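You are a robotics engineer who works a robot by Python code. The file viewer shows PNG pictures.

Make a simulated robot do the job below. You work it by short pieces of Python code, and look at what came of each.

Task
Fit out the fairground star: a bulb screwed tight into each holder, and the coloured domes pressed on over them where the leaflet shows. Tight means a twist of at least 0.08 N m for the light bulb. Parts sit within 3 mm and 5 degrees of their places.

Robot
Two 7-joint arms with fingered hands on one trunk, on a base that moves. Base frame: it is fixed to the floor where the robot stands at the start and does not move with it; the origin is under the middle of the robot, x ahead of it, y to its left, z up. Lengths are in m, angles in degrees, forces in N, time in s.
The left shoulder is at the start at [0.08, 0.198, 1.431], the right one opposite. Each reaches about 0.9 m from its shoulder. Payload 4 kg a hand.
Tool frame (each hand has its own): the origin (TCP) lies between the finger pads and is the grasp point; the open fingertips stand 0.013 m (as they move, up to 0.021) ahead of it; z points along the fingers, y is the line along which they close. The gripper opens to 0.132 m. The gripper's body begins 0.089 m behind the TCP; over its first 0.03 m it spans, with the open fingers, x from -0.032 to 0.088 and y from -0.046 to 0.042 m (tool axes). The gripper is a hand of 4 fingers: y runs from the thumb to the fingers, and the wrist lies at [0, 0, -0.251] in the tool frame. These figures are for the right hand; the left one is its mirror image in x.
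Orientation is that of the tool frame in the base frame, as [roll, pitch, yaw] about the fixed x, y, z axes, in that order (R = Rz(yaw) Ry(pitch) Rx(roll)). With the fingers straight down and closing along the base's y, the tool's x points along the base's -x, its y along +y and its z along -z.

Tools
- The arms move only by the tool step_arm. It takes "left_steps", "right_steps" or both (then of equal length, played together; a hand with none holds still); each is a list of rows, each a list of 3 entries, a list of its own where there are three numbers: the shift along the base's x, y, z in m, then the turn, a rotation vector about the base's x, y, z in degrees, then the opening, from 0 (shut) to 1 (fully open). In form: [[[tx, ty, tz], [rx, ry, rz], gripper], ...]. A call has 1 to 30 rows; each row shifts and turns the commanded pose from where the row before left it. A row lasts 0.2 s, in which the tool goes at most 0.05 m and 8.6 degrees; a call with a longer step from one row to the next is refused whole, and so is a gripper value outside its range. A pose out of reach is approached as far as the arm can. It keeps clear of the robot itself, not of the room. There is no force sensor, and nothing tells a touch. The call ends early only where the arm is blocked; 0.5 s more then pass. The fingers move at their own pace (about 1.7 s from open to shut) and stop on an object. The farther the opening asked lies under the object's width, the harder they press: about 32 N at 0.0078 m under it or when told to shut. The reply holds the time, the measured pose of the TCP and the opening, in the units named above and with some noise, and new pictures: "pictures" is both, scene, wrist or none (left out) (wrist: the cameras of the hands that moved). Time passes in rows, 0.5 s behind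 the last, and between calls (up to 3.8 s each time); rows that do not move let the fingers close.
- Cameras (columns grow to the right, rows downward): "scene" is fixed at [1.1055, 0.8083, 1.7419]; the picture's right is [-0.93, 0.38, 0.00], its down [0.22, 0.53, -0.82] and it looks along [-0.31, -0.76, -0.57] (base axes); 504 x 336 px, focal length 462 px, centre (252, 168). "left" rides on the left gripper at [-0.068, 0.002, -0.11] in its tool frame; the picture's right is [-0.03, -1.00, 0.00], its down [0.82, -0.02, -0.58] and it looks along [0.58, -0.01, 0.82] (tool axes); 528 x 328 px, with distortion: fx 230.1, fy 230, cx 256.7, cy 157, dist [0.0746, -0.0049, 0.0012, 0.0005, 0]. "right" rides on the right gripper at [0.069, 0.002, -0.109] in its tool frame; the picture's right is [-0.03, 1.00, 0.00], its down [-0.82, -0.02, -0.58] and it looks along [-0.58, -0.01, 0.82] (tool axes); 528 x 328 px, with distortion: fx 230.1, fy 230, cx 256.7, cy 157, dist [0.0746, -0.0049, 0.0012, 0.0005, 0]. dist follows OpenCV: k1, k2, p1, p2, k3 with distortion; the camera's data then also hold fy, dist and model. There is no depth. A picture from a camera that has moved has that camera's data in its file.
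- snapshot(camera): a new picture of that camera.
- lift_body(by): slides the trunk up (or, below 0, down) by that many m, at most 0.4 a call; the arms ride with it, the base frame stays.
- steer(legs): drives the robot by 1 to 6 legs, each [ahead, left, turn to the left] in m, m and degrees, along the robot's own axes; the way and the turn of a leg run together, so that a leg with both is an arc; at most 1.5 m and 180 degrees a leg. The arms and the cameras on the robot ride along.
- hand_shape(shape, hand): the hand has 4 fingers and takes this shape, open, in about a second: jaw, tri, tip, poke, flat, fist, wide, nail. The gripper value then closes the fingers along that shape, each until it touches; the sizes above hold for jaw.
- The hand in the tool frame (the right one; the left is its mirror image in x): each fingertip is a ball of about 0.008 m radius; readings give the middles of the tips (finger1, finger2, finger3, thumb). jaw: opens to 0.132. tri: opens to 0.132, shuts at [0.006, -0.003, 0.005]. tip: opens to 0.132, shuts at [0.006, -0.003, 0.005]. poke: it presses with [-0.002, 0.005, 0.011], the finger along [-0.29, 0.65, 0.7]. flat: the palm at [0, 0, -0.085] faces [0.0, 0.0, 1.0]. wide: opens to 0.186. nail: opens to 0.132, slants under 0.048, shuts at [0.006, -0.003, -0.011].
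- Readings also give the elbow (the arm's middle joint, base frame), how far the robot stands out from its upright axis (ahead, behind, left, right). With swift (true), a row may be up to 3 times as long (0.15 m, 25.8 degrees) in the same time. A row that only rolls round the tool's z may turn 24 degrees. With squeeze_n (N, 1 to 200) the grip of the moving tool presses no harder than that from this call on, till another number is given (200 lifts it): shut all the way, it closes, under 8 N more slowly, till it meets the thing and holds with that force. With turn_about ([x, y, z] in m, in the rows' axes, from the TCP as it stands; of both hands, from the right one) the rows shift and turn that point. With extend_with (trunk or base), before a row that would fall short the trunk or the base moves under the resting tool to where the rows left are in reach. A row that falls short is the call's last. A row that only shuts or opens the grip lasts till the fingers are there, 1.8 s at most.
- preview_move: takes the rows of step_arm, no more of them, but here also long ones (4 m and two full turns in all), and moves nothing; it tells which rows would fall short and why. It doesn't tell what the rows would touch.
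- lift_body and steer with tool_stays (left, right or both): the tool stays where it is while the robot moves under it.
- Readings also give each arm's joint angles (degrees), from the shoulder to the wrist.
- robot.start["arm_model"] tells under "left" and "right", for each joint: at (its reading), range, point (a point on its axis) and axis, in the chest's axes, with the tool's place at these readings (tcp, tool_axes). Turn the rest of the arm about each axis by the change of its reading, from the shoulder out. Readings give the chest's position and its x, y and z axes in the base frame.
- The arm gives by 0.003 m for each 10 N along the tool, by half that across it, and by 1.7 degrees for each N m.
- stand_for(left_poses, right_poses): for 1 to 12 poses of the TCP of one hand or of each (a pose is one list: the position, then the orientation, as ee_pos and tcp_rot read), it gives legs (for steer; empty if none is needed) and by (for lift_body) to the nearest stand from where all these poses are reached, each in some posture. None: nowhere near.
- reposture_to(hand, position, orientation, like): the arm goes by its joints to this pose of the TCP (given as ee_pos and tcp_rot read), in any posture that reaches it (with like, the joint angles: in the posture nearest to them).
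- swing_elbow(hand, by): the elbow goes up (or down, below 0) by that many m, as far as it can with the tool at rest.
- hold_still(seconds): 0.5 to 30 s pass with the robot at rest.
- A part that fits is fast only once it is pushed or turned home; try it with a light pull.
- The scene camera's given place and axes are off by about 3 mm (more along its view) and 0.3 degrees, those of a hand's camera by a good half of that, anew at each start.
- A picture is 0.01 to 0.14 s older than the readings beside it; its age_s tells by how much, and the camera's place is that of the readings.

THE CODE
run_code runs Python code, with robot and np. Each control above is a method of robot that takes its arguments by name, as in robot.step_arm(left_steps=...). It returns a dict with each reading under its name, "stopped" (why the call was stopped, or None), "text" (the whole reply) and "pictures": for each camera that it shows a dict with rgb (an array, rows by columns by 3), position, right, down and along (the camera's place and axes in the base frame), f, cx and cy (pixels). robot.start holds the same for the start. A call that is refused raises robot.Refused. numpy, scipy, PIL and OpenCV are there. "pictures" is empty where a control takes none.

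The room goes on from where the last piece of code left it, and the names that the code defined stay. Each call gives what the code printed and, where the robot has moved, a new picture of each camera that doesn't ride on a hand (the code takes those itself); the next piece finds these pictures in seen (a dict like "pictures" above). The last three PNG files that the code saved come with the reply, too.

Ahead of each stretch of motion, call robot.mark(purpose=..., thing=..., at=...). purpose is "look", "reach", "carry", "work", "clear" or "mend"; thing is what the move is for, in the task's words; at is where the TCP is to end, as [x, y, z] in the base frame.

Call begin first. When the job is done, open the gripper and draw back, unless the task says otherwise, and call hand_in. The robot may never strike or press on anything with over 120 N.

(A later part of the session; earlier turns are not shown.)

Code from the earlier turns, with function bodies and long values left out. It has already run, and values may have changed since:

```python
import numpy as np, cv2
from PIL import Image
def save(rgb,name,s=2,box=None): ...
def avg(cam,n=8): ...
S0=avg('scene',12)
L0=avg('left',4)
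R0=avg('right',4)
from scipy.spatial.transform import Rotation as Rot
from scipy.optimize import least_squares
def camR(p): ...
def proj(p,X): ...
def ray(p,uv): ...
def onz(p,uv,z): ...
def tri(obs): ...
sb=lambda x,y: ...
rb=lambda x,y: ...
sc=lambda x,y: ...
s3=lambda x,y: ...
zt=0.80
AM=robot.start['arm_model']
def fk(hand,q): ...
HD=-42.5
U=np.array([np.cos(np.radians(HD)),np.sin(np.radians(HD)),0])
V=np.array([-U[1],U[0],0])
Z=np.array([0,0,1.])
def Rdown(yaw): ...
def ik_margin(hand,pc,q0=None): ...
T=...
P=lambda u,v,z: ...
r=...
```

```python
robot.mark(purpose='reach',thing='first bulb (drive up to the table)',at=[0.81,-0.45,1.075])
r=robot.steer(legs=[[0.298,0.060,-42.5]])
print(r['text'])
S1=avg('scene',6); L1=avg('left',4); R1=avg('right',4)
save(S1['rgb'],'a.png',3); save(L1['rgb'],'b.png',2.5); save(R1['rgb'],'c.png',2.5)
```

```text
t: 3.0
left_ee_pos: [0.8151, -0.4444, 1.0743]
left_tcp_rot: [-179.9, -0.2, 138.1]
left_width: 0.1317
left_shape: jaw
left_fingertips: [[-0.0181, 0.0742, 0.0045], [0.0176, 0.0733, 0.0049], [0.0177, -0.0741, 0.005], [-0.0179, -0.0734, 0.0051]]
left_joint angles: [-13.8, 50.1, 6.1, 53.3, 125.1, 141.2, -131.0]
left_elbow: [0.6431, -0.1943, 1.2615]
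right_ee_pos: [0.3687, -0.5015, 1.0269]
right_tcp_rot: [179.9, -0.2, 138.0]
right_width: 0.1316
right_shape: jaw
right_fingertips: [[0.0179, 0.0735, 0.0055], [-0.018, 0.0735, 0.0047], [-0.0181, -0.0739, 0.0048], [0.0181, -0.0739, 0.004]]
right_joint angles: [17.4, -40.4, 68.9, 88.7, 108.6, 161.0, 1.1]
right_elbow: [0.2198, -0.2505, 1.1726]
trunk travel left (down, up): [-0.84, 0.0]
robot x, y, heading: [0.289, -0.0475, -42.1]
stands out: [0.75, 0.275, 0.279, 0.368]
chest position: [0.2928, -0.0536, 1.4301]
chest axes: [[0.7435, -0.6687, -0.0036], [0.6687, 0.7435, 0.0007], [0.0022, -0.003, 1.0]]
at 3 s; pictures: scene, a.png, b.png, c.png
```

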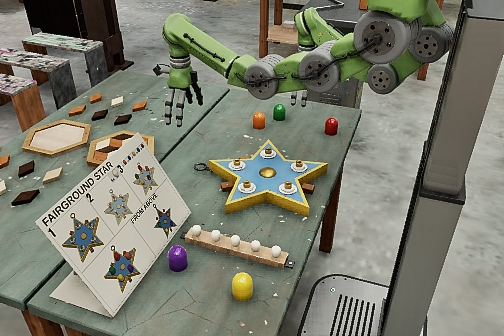

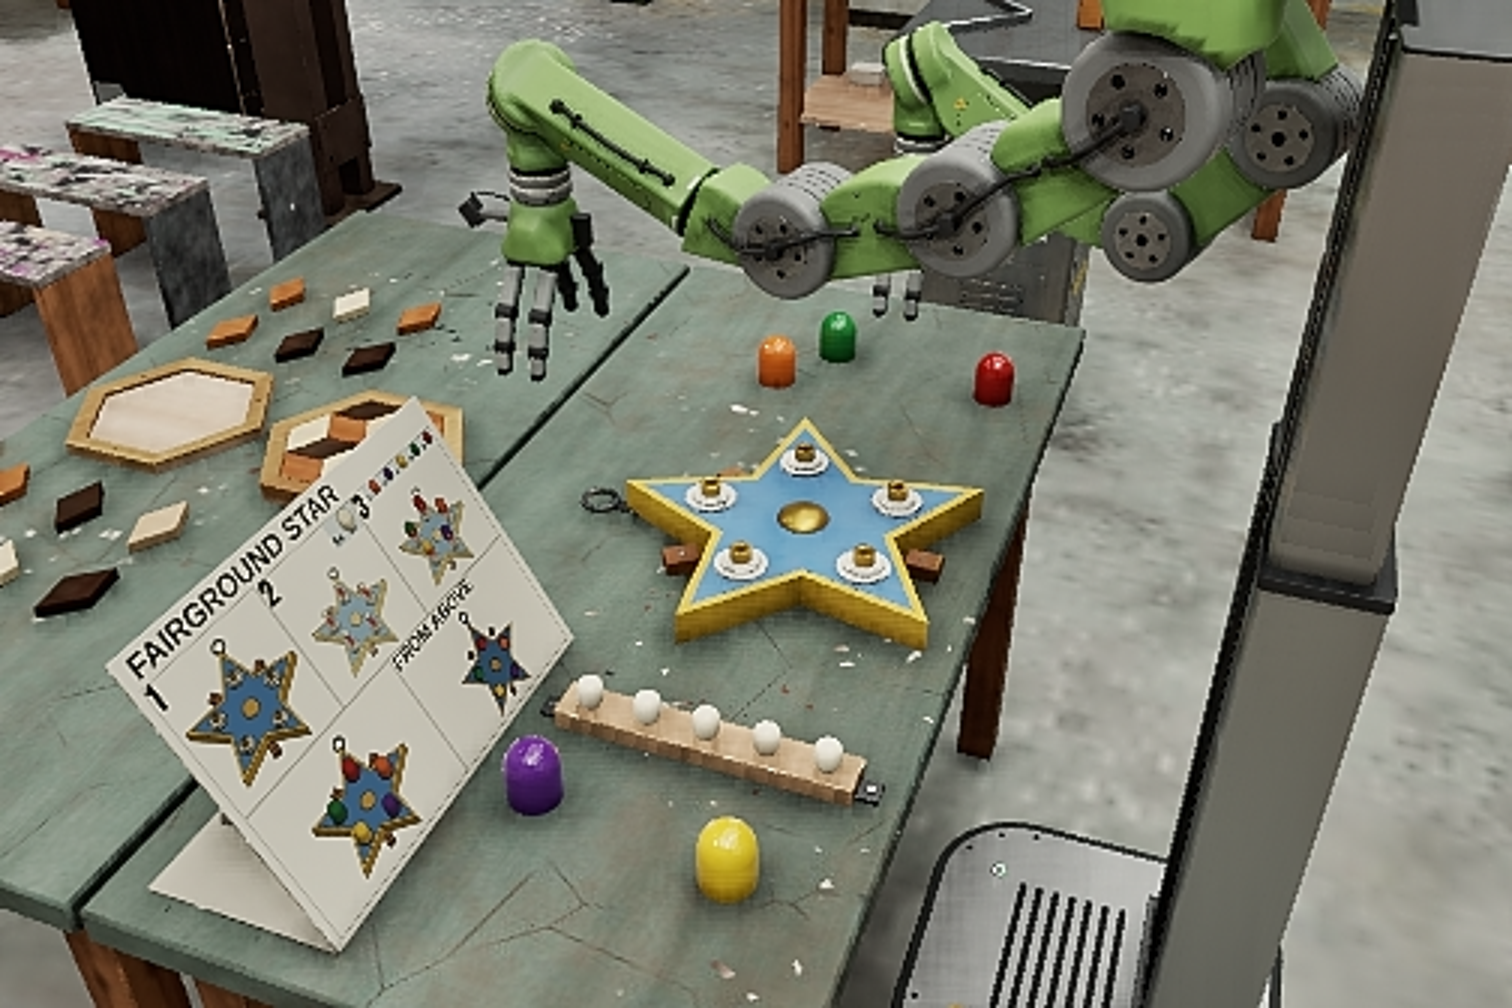

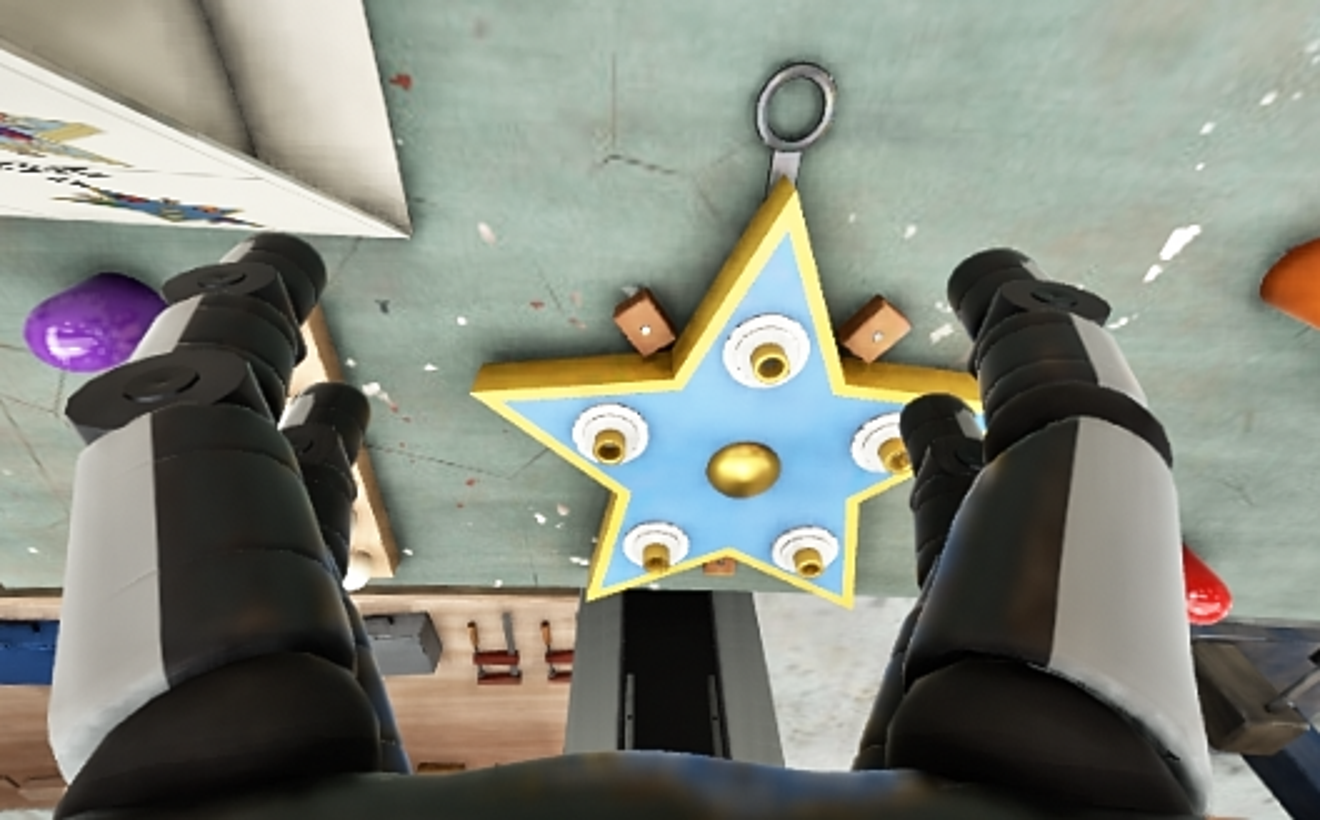

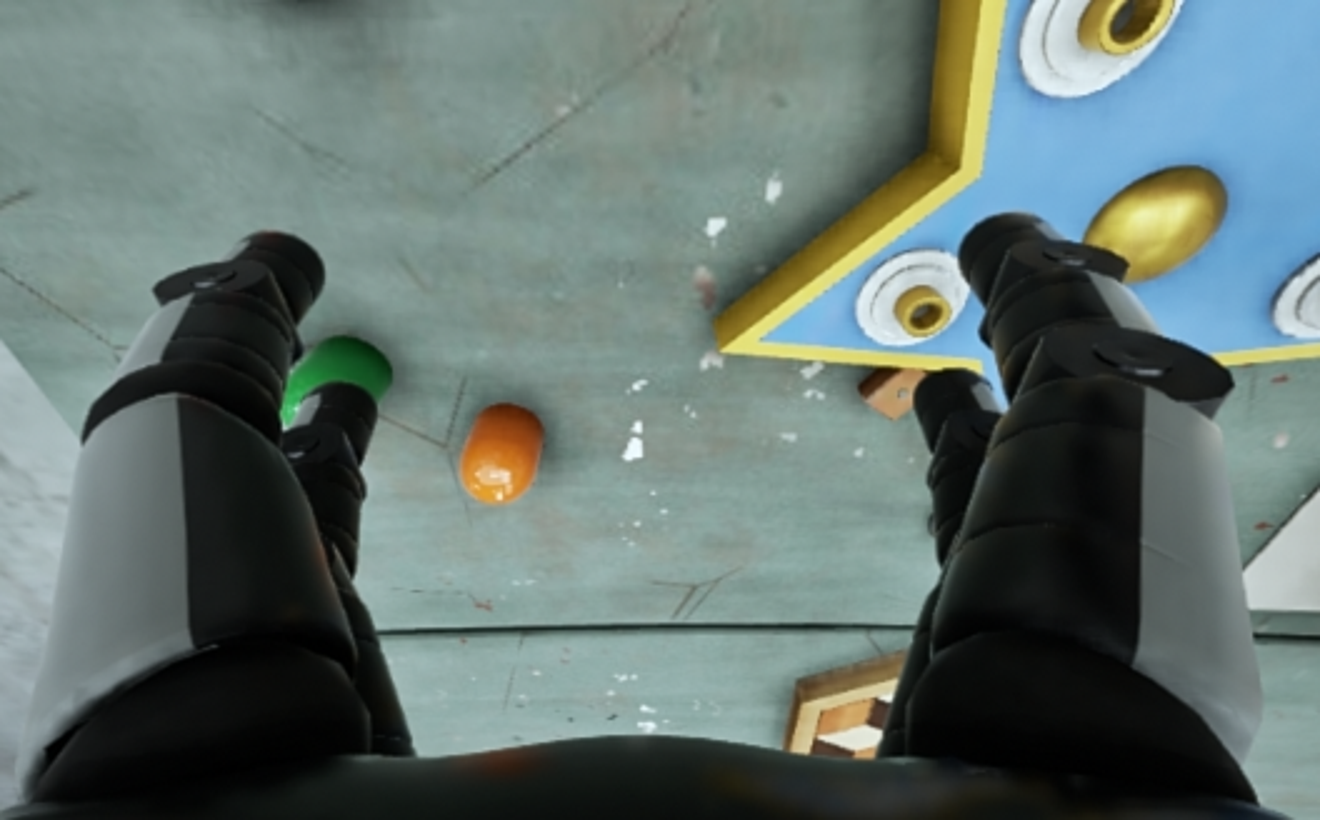

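```python
def avg(cam,n=6):
    ims=[];pos=[];Rs=[];tp=[];tr=[];ft=[];w=[]
    for i in range(n):
        r=robot.snapshot(camera=cam); p=r['pictures'][cam]
        ims.append(np.asarray(p['rgb']).astype(np.float32)); pos.append(p['position']); Rs.append([p['right'],p['down'],p['along']])
        if cam!='scene' and cam+'_ee_pos' in r:
            tp.append(r[cam+'_ee_pos']); tr.append(Rot.from_euler('xyz',r[cam+'_tcp_rot'],degrees=True).as_quat()); ft.append(r[cam+'_fingertips']); w.append(r[cam+'_width'])
    q=dict(p); q['rgb']=np.mean(ims,0); q['position']=np.mean(pos,0); q['right'],q['down'],q['along']=np.mean(Rs,0); q['cam']=cam
    q['pos_sd']=np.std(pos,0); q['R_sd']=np.std(Rs,0)
    if tp:
        q['tcp']=np.mean(tp,0); q['R']=Rot.from_quat(tr).mean().as_matrix(); q['tips']=np.mean(ft,0); q['w']=np.mean(w)
    return q
print(robot.snapshot(camera='left')['text'])
S1=avg('scene',10); L1=avg('left',8); R1=avg('right',8)
S0['cam']='scene';L0['cam']='left';R0['cam']='right'
print({k:v for k,v in L1.items() if k!='rgb'})
save(L1['rgb'],'a.png',8,(180,60,380,250))
```

```text
taken
{'position': array([ 0.8671, -0.4891,  1.1832]), 'right': array([-0.6489, -0.7609, -0.0016]), 'down': array([-0.6198,  0.5274,  0.5811]), 'along': array([-0.4414,  0.378 , -0.8138]), 'f': 230.1, 'cx': 256.7, 'cy': 157.0, 'fy': 230.0, 'dist': array([ 0.0746, -0.0049,  0.0012,  0.0005,  0.    ]), 'model': 'radial', 'age_s': 0.046, 'cam': 'left', 'pos_sd': array([0., 0., 0.]), 'R_sd': array([[0., 0., 0.],
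       [0., 0., 0.],
       [0., 0., 0.]])}
at 3 s; pictures: a.png
```

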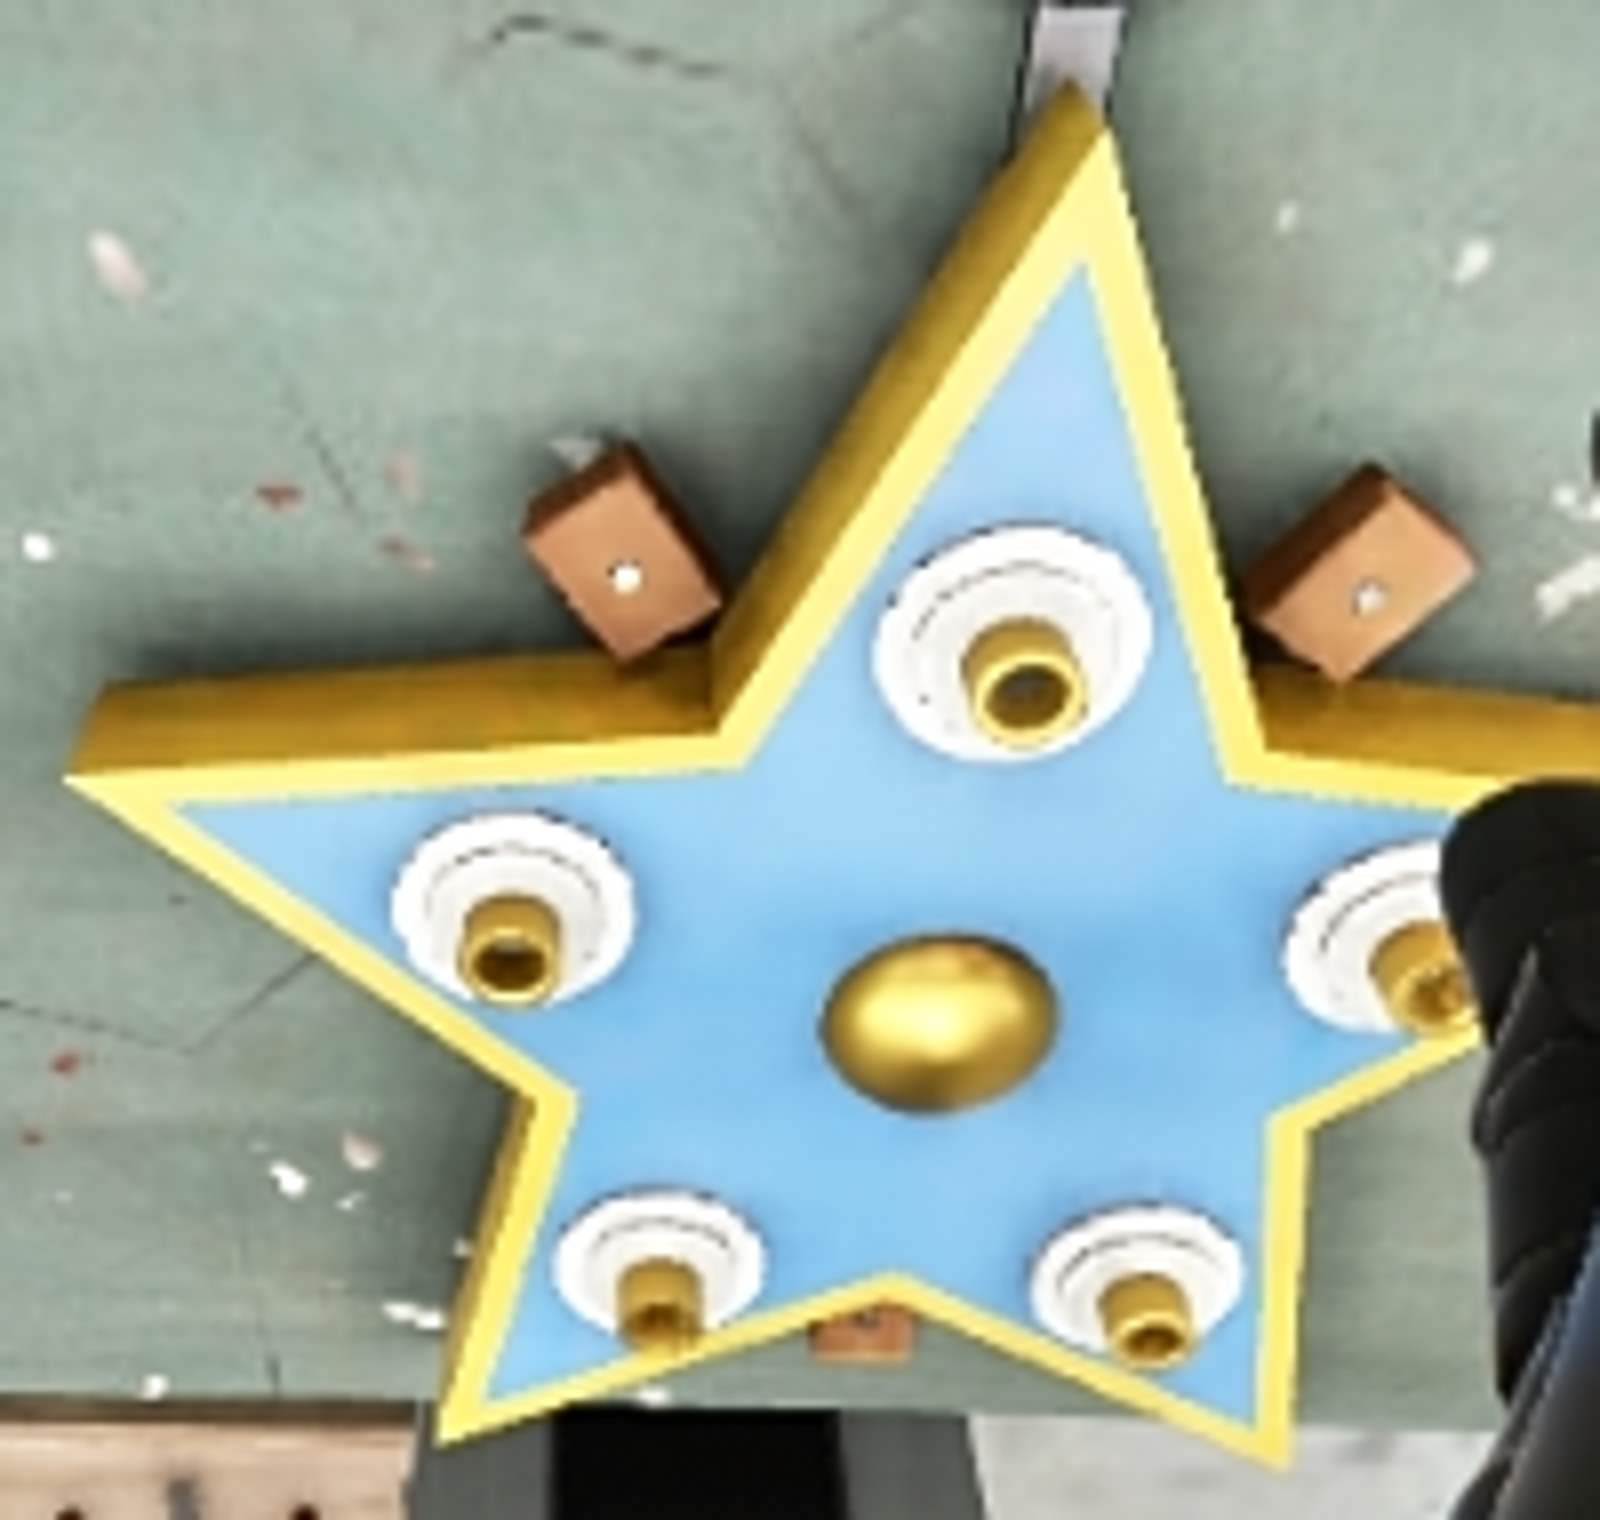

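```python
from scipy.ndimage import map_coordinates
def samp(img,uv):
    uv=np.asarray(uv); sh=uv.shape[:-1]; c=[uv[...,1].ravel()-0.5,uv[...,0].ravel()-0.5]
    if img.ndim==2: return map_coordinates(img,c,order=1,mode='nearest').reshape(sh)
    return np.stack([map_coordinates(img[...,k],c,order=1,mode='nearest').reshape(sh) for k in range(3)],-1)
def adj(p,d):  # d: shift (cam axes, m) and turn (cam axes, rad)
    R=camR(p); q=dict(p); q['position']=np.array(p['position'])+R.T@d[:3]
    R2=Rot.from_rotvec(d[3:6]).as_matrix().T@R; q['right'],q['down'],q['along']=R2; return q
def starpoly(s):
    cx,cy,z,a,Ro,Ri=s[:6]; k=np.arange(10); rr=np.where(k%2==0,Ro,Ri); an=a+k*np.pi/5
    return np.stack([cx+rr*np.cos(an),cy+rr*np.sin(an),np.full(10,z)],1)
def star_edges(p,s,W):
    img=p['rgb']; Pn=starpoly(s); out=[]
    for k in range(10):
        A,B=Pn[k],Pn[(k+1)%10]; t=np.linspace(0.08,0.92,24); X=A+t[:,None]*(B-A)
        if (((X-p['position'])@p['along'])<0.03).any(): continue
        uv=proj(p,X); uv2=proj(p,X+1e-4*(B-A)); n3=np.cross(B-A,Z); uv3=proj(p,X+1e-3*n3)
        tg=uv2-uv; tg/=np.linalg.norm(tg,axis=1)[:,None]; n=np.stack([-tg[:,1],tg[:,0]],1); n*=np.sign(((uv3-uv)*n).sum(1))[:,None]
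        ss=np.arange(-W-2,W+2.01,0.25)
        for i in range(len(t)):
            if not(6<uv[i,0]<img.shape[1]-6 and 6<uv[i,1]<img.shape[0]-6): continue
            c=samp(img,uv[i]+ss[:,None]*n[i]); f=c[:,0]-c[:,2]
            g=f[8:]-f[:-8]; ok=(f[:-8]<-25)&(f[8:]>35)&(c[8:,1]>120)&(c[:-8,2]>120)
            if not ok.any(): continue
            j=np.argmax(np.where(ok,g,-1e9))+4
            lo,hi=max(j-6,0),min(j+6,len(f)-1); mid=(f[lo:j].min()+f[j:hi+1].max())/2
            jj=[m for m in range(lo,hi) if f[m]<=mid<f[m+1]]
            if not jj: continue
            m=jj[0]; e=ss[m]+0.25*(mid-f[m])/(f[m+1]-f[m])
            out.append((k,*(uv[i]+e*n[i])))
    return np.array(out)
def undist_rays(p,uv):
    q=dict(p); q['right'],q['down'],q['along']=np.eye(3); q['position']=np.zeros(3)
    return np.array([ray(q,x)[1] for x in uv])
CAMS=['scene','left','right']
SIG={'scene':np.r_[.003,.003,.005,[np.radians(.3)]*3],'left':np.r_[[.0018]*3,[np.radians(.2)]*3],'right':np.r_[[.0018]*3,[np.radians(.2)]*3]}
SV=np.r_[[.0004]*3,[np.radians(.07)]*3]
star=np.array([0.576,-0.348,0.838,np.radians(-42.7),0.190,0.083]); mount={c:np.zeros(6) for c in CAMS}
def cal(p): return adj(p,mount[p['cam']]+p.get('dv',np.zeros(6)))
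def bundle(views,Ws=(5,3,2),extra=None):
    global star
    for W in Ws:
        E=[star_edges(cal(p),star,W) for p in views]
        D=[undist_rays(p,e[:,1:]) if len(e) else None for p,e in zip(views,E)]
        def res(x,split=False):
            s=x[:6]; Pn=starpoly(s); out=[];pr=[]
            for i,c in enumerate(CAMS): pr.append(x[6+6*i:12+6*i])
            for i,p in enumerate(views):
                ci=CAMS.index(p['cam']); dv=x[24+6*i:30+6*i]; pr.append(dv)
                if D[i] is None: out.append(np.zeros(0)); continue
                q=adj(p,x[6+6*ci:12+6*ci]*SIG[p['cam']]+dv*SV*(p['cam']!='scene'))
                k=E[i][:,0].astype(int); R=camR(q)
                A=(Pn[k]-q['position'])@R.T; B=(Pn[(k+1)%10]-q['position'])@R.T
                n=np.cross(A,B); n/=np.linalg.norm(n[:,:2],axis=1)[:,None]
                out.append((n*D[i]/D[i][:,2:]).sum(1)*p['f'])
            if split: return out
            o=np.concatenate(out); o=np.sign(o)*np.sqrt(2*0.3**2*(np.sqrt(1+(o/0.3)**2)-1))
            return np.r_[o/0.7,np.concatenate(pr)]
        x0=np.r_[star,np.concatenate([mount[c]/SIG[c] for c in CAMS]),np.concatenate([p.get('dv',np.zeros(6))/SV for p in views])]
        sol=least_squares(res,x0,x_scale=np.r_[[1e-3]*6,np.ones(len(x0)-6)]); x=sol.x; star=x[:6]
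        for i,c in enumerate(CAMS): mount[c]=x[6+6*i:12+6*i]*SIG[c]
        for i,p in enumerate(views): p['dv']=x[24+6*i:30+6*i]*SV*(p['cam']!='scene')
    sd=np.sqrt(np.diag(np.linalg.inv(sol.jac.T@sol.jac)))
    print('n,rms',[(len(o),round(float(np.std(o)),2)) for o in res(x,True) if len(o)])
    print('star',star,np.degrees(star[3]),'sd',sd[:6]*1000)
    for i,c in enumerate(CAMS): print(c,mount[c][:3]*1000,np.degrees(mount[c][3:]),'sd mm',(sd[6+6*i:9+6*i]*SIG[c][:3]*1000).round(1))
views=[S1,L0,R0,L1,R1]
bundle(views,(6,4,2,2))
def overlay(p,curves,name,s=6,box=None,raw=False):
    q=p if raw else cal(p); im=Image.fromarray(p['rgb'].clip(0,255).astype(np.uint8))
    box=box or (0,0,im.width,im.height); box=tuple(int(b) for b in box); im=im.crop(box); im=np.array(im.resize((int(im.width*s),int(im.height*s)),Image.BICUBIC))
    for C in curves:
        uv=(proj(q,C)-box[:2])*s
        for a in uv:
            if abs(a).max()<5000: cv2.circle(im,(int(a[0]),int(a[1])),1,(255,0,0),-1)
    if name: Image.fromarray(im).save(name)
    return im
def circ(c,r,n=48):
    t=np.linspace(0,2*np.pi,n,endpoint=False); return np.asarray(c)+r*np.stack([np.cos(t),np.sin(t),0*t],1)
lb=lambda x,y:(180+x/8,60+y/8)
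for k,o in dict(red=[(R0,rb(346,853)),(L1,lb(1028,692)),(S1,sb(536,563))],green=[(R0,rb(769,873)),(L1,lb(508,965)),(S1,sb(616,738))],
  yellow=[(R0,rb(962,592)),(L1,lb(659,1323)),(S1,sb(946,745))],purple=[(R0,rb(570,315)),(L1,lb(1150,1338)),(R1,(1130/2.5,15/2.5))],orange=[(R0,rb(146,541)),(R1,(926/2.5,316/2.5)),(S1,sb(785,473))]).items():
    X,e=tri([(cal(p),uv) for p,uv in o]); d=X[:2]-star[:2]; print(k,X,e,np.linalg.norm(d),np.degrees(np.arctan2(d[1],d[0])))
```

```text
n,rms [(174, 0.11), (38, 0.09), (196, 0.11), (188, 0.1), (69, 0.11)]
star [ 0.5717 -0.3444  0.8425 -0.7423  0.1963  0.0937] -42.53104160686259 sd [1.0569 1.0124 1.5261 1.8505 0.5385 0.2483]
scene [ 1.4788  1.4189 -2.0799] [ 0.1392  0.1953 -0.1274] sd mm [2.7 2.5 4. ]
left [1.1887 0.191  0.0971] [ 0.0567 -0.0373  0.0511] sd mm [1.4 1.4 1.4]
right [0.5339 1.1073 0.4893] [-0.1065  0.0166 -0.0243] sd mm [1.  1.1 1.2]
red [ 0.6538 -0.4206  0.8649] [0.0009 0.0012 0.0016] 0.1120049789726517 -42.8652212827708
green [ 0.6686 -0.2901  0.8654] [0.0013 0.0012 0.0016] 0.11105227186806205 29.26249976418337
yellow [ 0.5492 -0.2361  0.866 ] [0.0008 0.0016 0.0016] 0.110641596028021 101.71016712584563
purple [ 0.4601 -0.3313  0.8637] [0.0007 0.0003 0.0007] 0.11233500832870981 173.30759592697424
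orange [ 0.525  -0.4461  0.8659] [0.0006 0.0006 0.0012] 0.11186758474852705 -114.66314221723293
at 3 s; pictures: none, as the robot has not moved
```

```python
robot.mark(purpose='reach',thing='first bulb',at=[0.879,-0.163,0.84])
r=robot.hand_shape(shape='tri',hand='left'); print(r['text'])
L2=avg('left',4); save(L2['rgb'],'a.png',2.5)
S2=avg('scene',4); save(S2['rgb'],'b.png',8,(130,40,240,140))
```

```text
t: 3.9
left_ee_pos: [0.813, -0.4433, 1.0756]
left_tcp_rot: [179.9, -0.2, 137.9]
left_width: 0.1317
left_shape: tri
left_fingertips: [[-0.0181, 0.0742, 0.0045], [0.0176, 0.0733, 0.0049], [0.0177, -0.0741, 0.005], [-0.0179, -0.0734, 0.0051]]
left_joint angles: [-13.8, 50.1, 6.2, 53.3, 125.1, 141.3, -131.1]
left_elbow: [0.6441, -0.1923, 1.2586]
right_ee_pos: [0.3657, -0.4998, 1.0272]
right_tcp_rot: [179.9, -0.1, 138.0]
right_width: 0.1316
right_shape: jaw
right_fingertips: [[0.0179, 0.0735, 0.0055], [-0.018, 0.0735, 0.0047], [-0.0181, -0.0739, 0.0048], [0.0181, -0.0739, 0.004]]
right_joint angles: [17.5, -40.4, 68.9, 88.8, 108.6, 161.0, 1.1]
right_elbow: [0.2198, -0.2505, 1.1726]
trunk travel left (down, up): [-0.84, 0.0]
robot x, y, heading: [0.289, -0.0474, -42.1]
stands out: [0.748, 0.275, 0.279, 0.368]
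chest position: [0.2926, -0.0512, 1.4297]
chest axes: [[0.7435, -0.6687, -0.0024], [0.6687, 0.7435, 0.0006], [0.0014, -0.002, 1.0]]
at 4 s; pictures: scene, a.png, b.png
```

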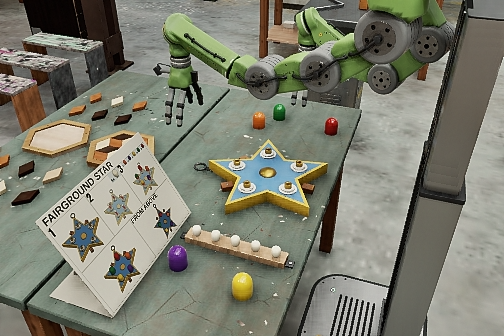

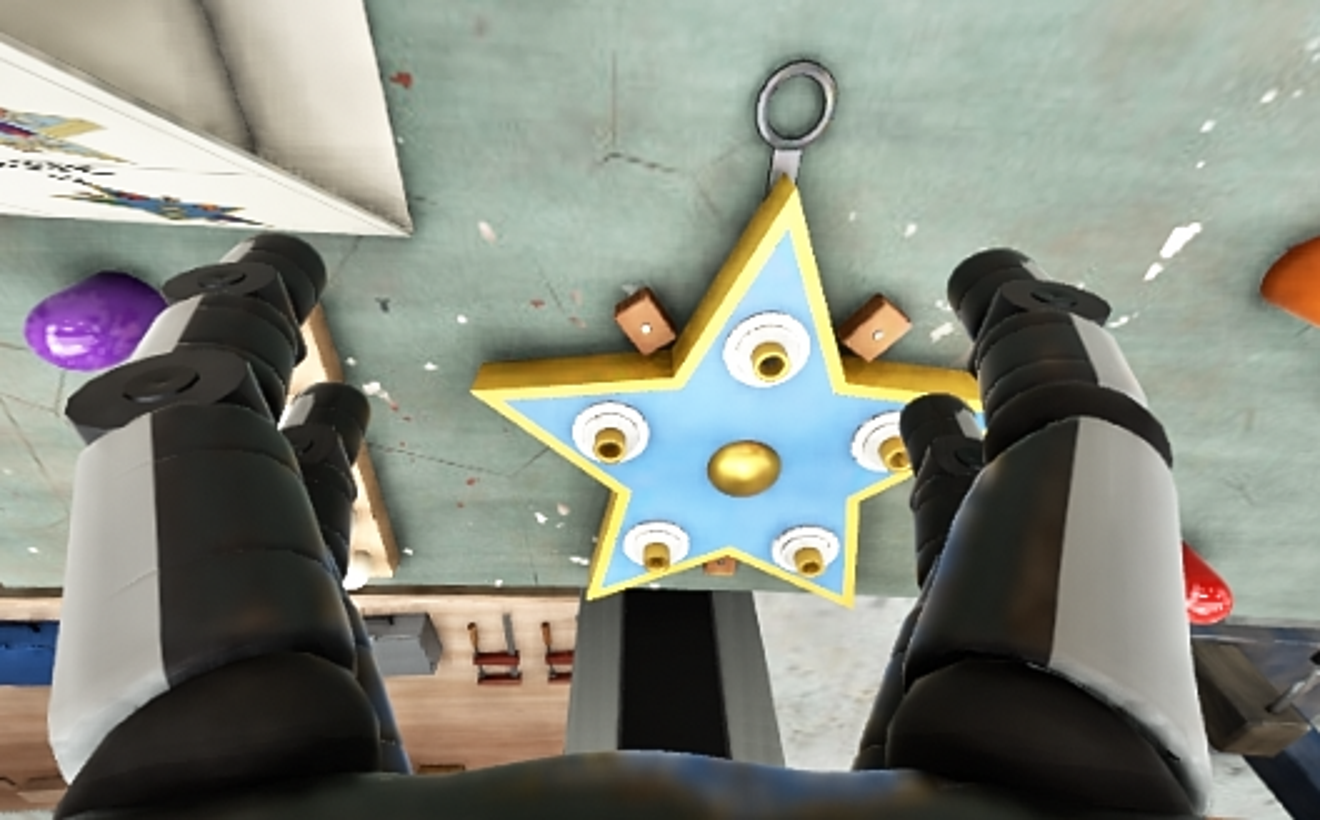

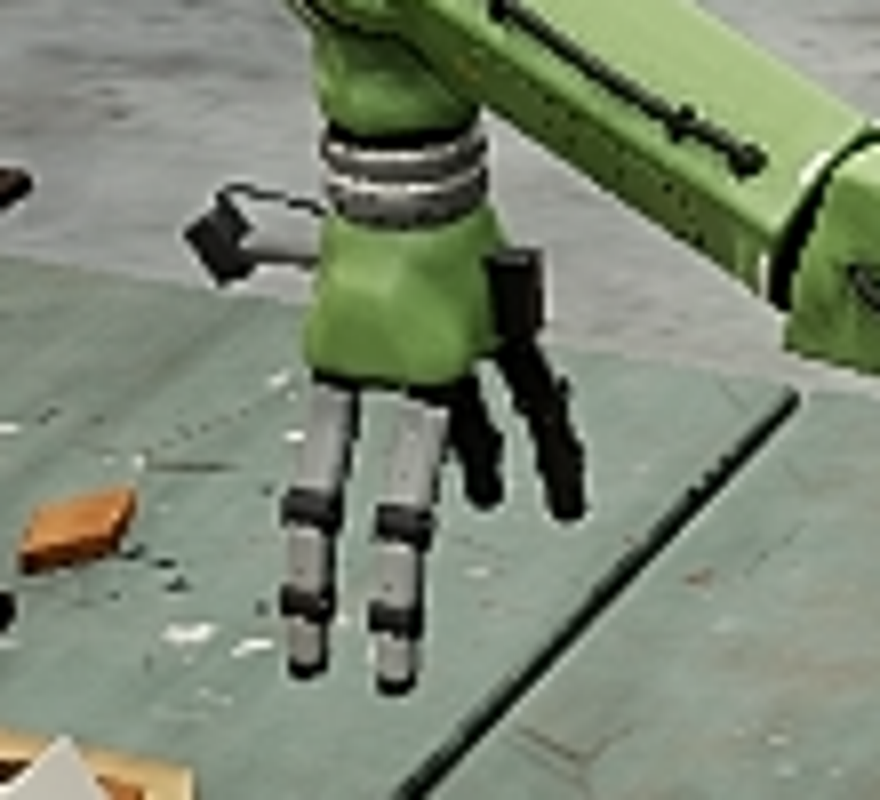

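```python
for k,o in dict(b0=[(S1,sc(331,138)),(R0,rb(1094,1137))],b1=[(S1,sc(502,185)),(R0,rb(1211,1076))],b2=[(S1,sc(678,230)),(R0,rb(1341,1012))],b4=[(S1,sc(1044,326)),(L0,(755/2.5,37/2.5))]).items():
    print(k,*tri([(cal(p),uv) for p,uv in o]))
last=r
def pose(h,r=None):
    r=r or last; return np.array(r[h+'_ee_pos']),Rot.from_euler('xyz',r[h+'_tcp_rot'],degrees=True).as_matrix()
cmd={h:dict(p=pose(h)[0],yaw=137.95,g=1.0) for h in ('left','right')}
def bez(Ps,t):
    Ps=[np.array(p,float) for p in Ps]
    while len(Ps)>1: Ps=[a+(b-a)*t for a,b in zip(Ps[:-1],Ps[1:])]
    return Ps[0]
def ease(n,k=0.25):
    t=(np.arange(n)+0.5)/n; v=np.minimum(1,np.minimum(t,1-t)/k); return np.r_[0,np.cumsum(v)/v.sum()]
def path(h,pts,yaw=None,g=None,n=None,vmax=0.04,wmax=8.3,k=0.25,gspan=(0,1),st=None):
    c=st or cmd[h]; yaw=c['yaw'] if yaw is None else yaw; g=c['g'] if g is None else g
    Ps=[c['p']]+list(pts); tt=np.linspace(0,1,200); B=np.array([bez(Ps,t) for t in tt]); s=np.r_[0,np.cumsum(np.linalg.norm(np.diff(B,axis=0),axis=1))]
    if n is None:
        n=1
        while np.diff(ease(n,k)).max()*s[-1]>vmax or np.diff(ease(n,k)).max()*abs(yaw-c['yaw'])>wmax: n+=1
    e=ease(n,k); X=np.array([bez(Ps,np.interp(a*s[-1],s,tt) if s[-1]>1e-9 else 1) for a in e]); X[0]=Ps[0]; X[-1]=Ps[-1]
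    rows=[]
    for i in range(n):
        f=np.clip(((i+1)/n-gspan[0])/(gspan[1]-gspan[0]),0,1)
        rows.append([[float(a) for a in X[i+1]-X[i]],[0.,0.,float((e[i+1]-e[i])*(yaw-c['yaw']))],float(c['g']+(g-c['g'])*f)])
    return rows
def after(h,rows,st=None):
    c=st or cmd[h]
    return dict(p=c['p']+np.sum([x[0] for x in rows],0),yaw=c['yaw']+sum(x[1][2] for x in rows),g=rows[-1][2])
def show(h,r=None):
    r=r or last; p,R=pose(h,r)
    print('t',r['t'],'stopped',r['stopped'],'| pos',p,'err mm',((p-cmd[h]['p'])*1000).round(1),'rot',r[h+'_tcp_rot'],'yaw cmd %.1f'%((cmd[h]['yaw']+180)%360-180),'w',r[h+'_width'])
    print('  q',r[h+'_joint angles'],'chest',r['chest position'],'\n  tips',r[h+'_fingertips'])
def run(h,rows,quiet=False,**kw):
    global last
    r=robot.step_arm(**{h+'_steps':rows},pictures='none',**kw); last=r; cmd[h]=after(h,rows)
    if r['stopped']: print('STOPPED',r['text'])
    if not quiet: show(h)
    return r
Pn=lambda u,v,z:U*u+V*v+Z*z
rows=path('left',[Pn(0.76,0.30,1.06),[0.875,-0.159,0.925]],yaw=317.5,g=0.40)
print(len(rows)); print(robot.preview_move(left_steps=rows)['text'])
```

```text
b0 [ 0.8744 -0.1621  0.8397] [0.0007 0.0007]
b1 [ 0.8306 -0.1215  0.8391] [0.0008 0.0008]
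b2 [ 0.7863 -0.0811  0.8396] [0.0009 0.0009]
b4 [ 0.699  -0.0005  0.8408] [0. 0.]
29
every row is in reach
left fingertips at the last pose, as now bent (base frame): [[0.812, -0.2, 0.92], [0.839, -0.224, 0.92], [0.939, -0.115, 0.92], [0.912, -0.091, 0.92]]
at 4 s; pictures: scene
```

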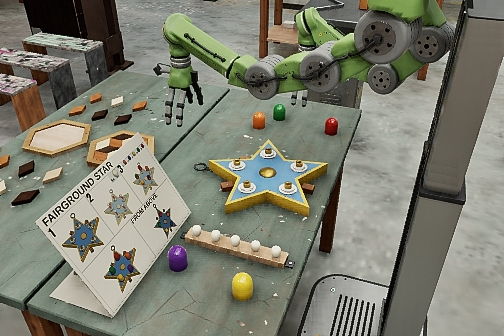

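```python
robot.mark(purpose='reach',thing='first bulb',at=[0.874,-0.162,0.84])
run('left',rows)
def look(h,n=4):
    q=avg(h,n); q['tcp'],q['R']=pose(h); q['tips']=np.array(last[h+'_fingertips']); return q
L3=look('left'); save(L3['rgb'],'a.png',2.5)
S3=avg('scene',4); save(S3['rgb'],'b.png',7,(130,120,300,290))
```

```text
t 10.6 stopped None | pos [ 0.8758 -0.1572  0.9258] err mm [0.8 1.8 0.8] rot [179.8, 0.0, -42.6] yaw cmd -42.5 w 0.0521
  q [14.9, 11.7, 13.4, 80.4, 130.9, 133.4, 25.2] chest [0.2924, -0.0506, 1.4326] 
  tips [[-0.0177, 0.0346, 0.0054], [0.0181, 0.0337, 0.0054], [0.0186, -0.0343, 0.0051], [-0.0182, -0.0345, 0.0057]]
at 11 s; pictures: scene, a.png, b.png
```

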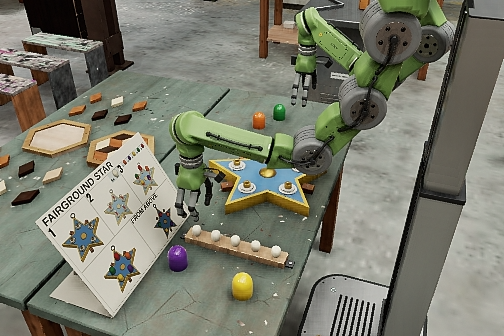

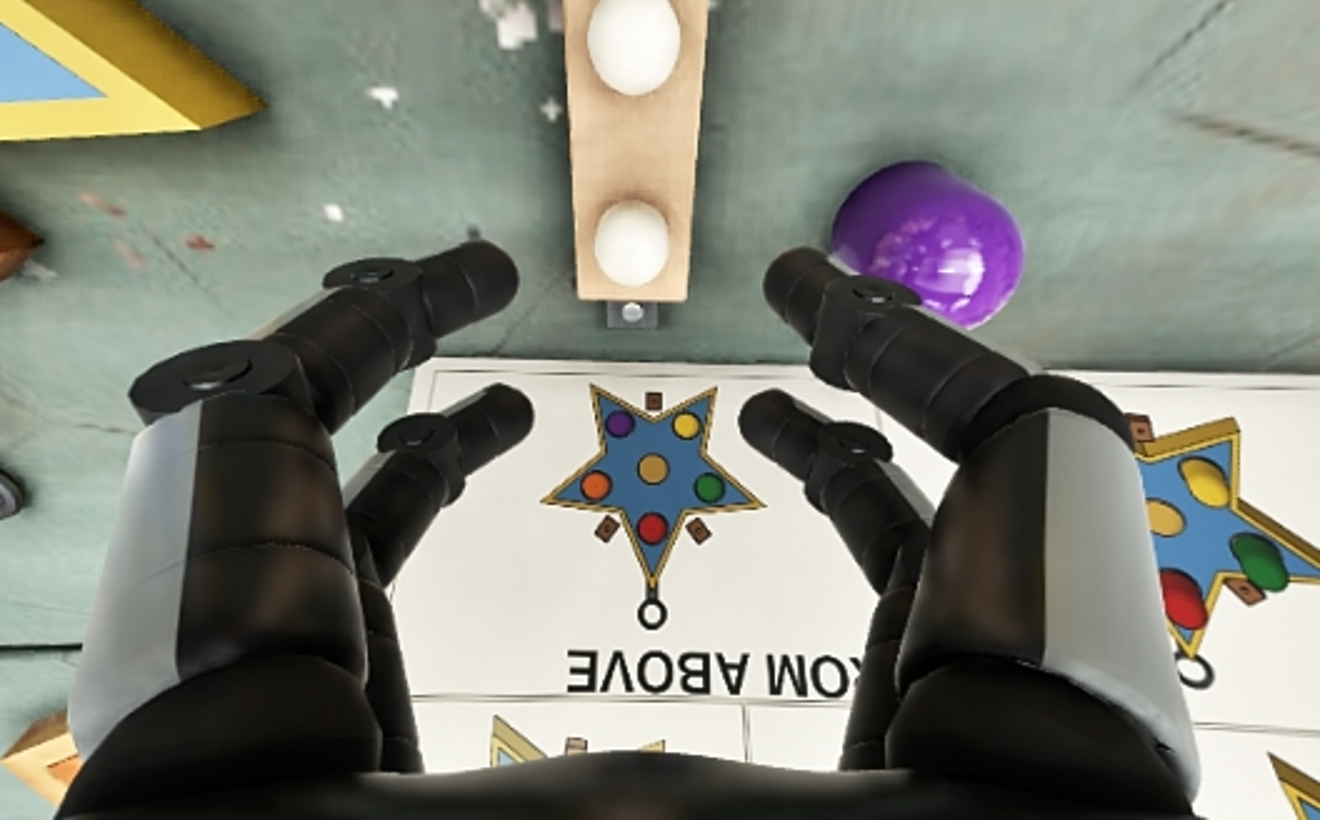

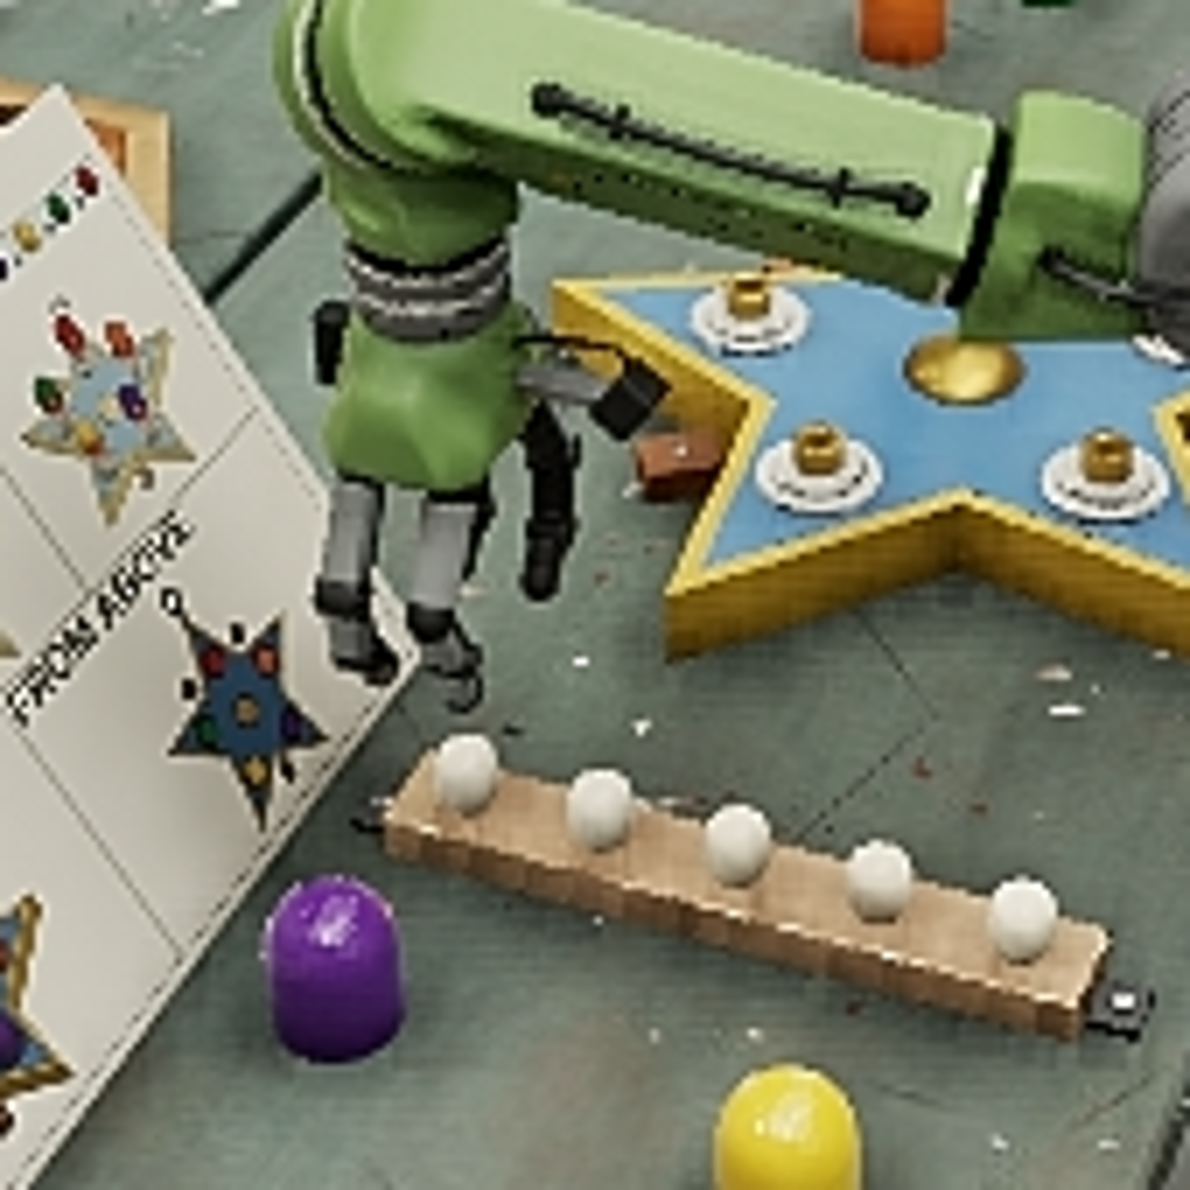

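```python
def ell_sil(q,c,r,h,n=60):
    Sx=np.array([1,1,r/h]); o=(np.array(q['position'])-c)*Sx; D=np.linalg.norm(o); e=o/D
    a=np.cross(e,[0.3,0.5,0.1]); a/=np.linalg.norm(a); b=np.cross(e,a); t=np.linspace(0,2*np.pi,n,endpoint=False)
    return c+(e*r*r/D+r*np.sqrt(1-r*r/D/D)*(np.cos(t)[:,None]*a+np.sin(t)[:,None]*b))/Sx
def edges_along(p,uv,W,feat,thr):
    cen=uv.mean(0); tg=np.roll(uv,-1,0)-np.roll(uv,1,0); tg/=np.linalg.norm(tg,axis=1)[:,None]; n=np.stack([-tg[:,1],tg[:,0]],1); n*=np.sign(((uv-cen)*n).sum(1))[:,None]
    ss=np.arange(-W-1,W+1.01,0.1); out=[]; F=feat(p['rgb'])
    for a,b in zip(uv,n):
        if not(2<a[0]<F.shape[1]-2 and 2<a[1]<F.shape[0]-2): continue
        f=samp(F,a+ss[:,None]*b); g=f[:-14]-f[14:]; j=np.argmax(g)
        if g[j]<thr or j==0 or j==len(g)-1: continue
        w=np.clip(g-0.7*g[j],0,None); w[abs(np.arange(len(g))-j)>10]=0
        out.append(a+b*(ss[7:-7]*w).sum()/w.sum())
    return np.array(out)
fblue=lambda im: im[...,2]
bulbs={0:np.array([0.8744,-0.1621,0.8397]),1:np.array([0.8306,-0.1215,0.8391]),2:np.array([0.7863,-0.0811,0.8396]),3:np.array([0.7427,-0.0408,0.84]),4:np.array([0.699,-0.0005,0.8408])}
views=[S1,L0,R0,L1,R1,L2,L3]; bundle(views,(4,2))
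ims=[]
for p,i,sz in [(L3,0,26),(L3,1,26),(L0,4,26),(R0,1,13),(S1,0,10),(S1,4,10)]:
    q=cal(p); c=proj(q,bulbs[i])[0]; ims.append(cv2.resize(overlay(p,[ell_sil(q,bulbs[i],0.0125,0.015)],None,250/sz,(int(c[0])-sz,int(c[1])-sz,int(c[0])+sz,int(c[1])+sz)),(500,500)))
Image.fromarray(np.vstack([np.hstack(ims[:3]),np.hstack(ims[3:])])).save('a.png')
```

```text
n,rms [(173, 0.11), (39, 0.11), (196, 0.11), (189, 0.11), (69, 0.1), (189, 0.1), (1, 0.0)]
star [ 0.5718 -0.3448  0.8426 -0.7431  0.1963  0.0937] -42.57647652897638 sd [1.0327 0.5153 1.494  1.2769 0.5025 0.2353]
scene [ 1.2795  1.3949 -2.1262] [ 0.1483  0.1945 -0.0926] sd mm [2.6 2.5 3.9]
left [1.4765 0.0765 0.1702] [ 0.0754 -0.0284  0.0551] sd mm [1.  1.3 1.4]
right [0.3971 1.2202 0.4205] [-0.112  -0.0065  0.009 ] sd mm [0.8 1.1 1.2]
at 11 s; pictures: a.png
```

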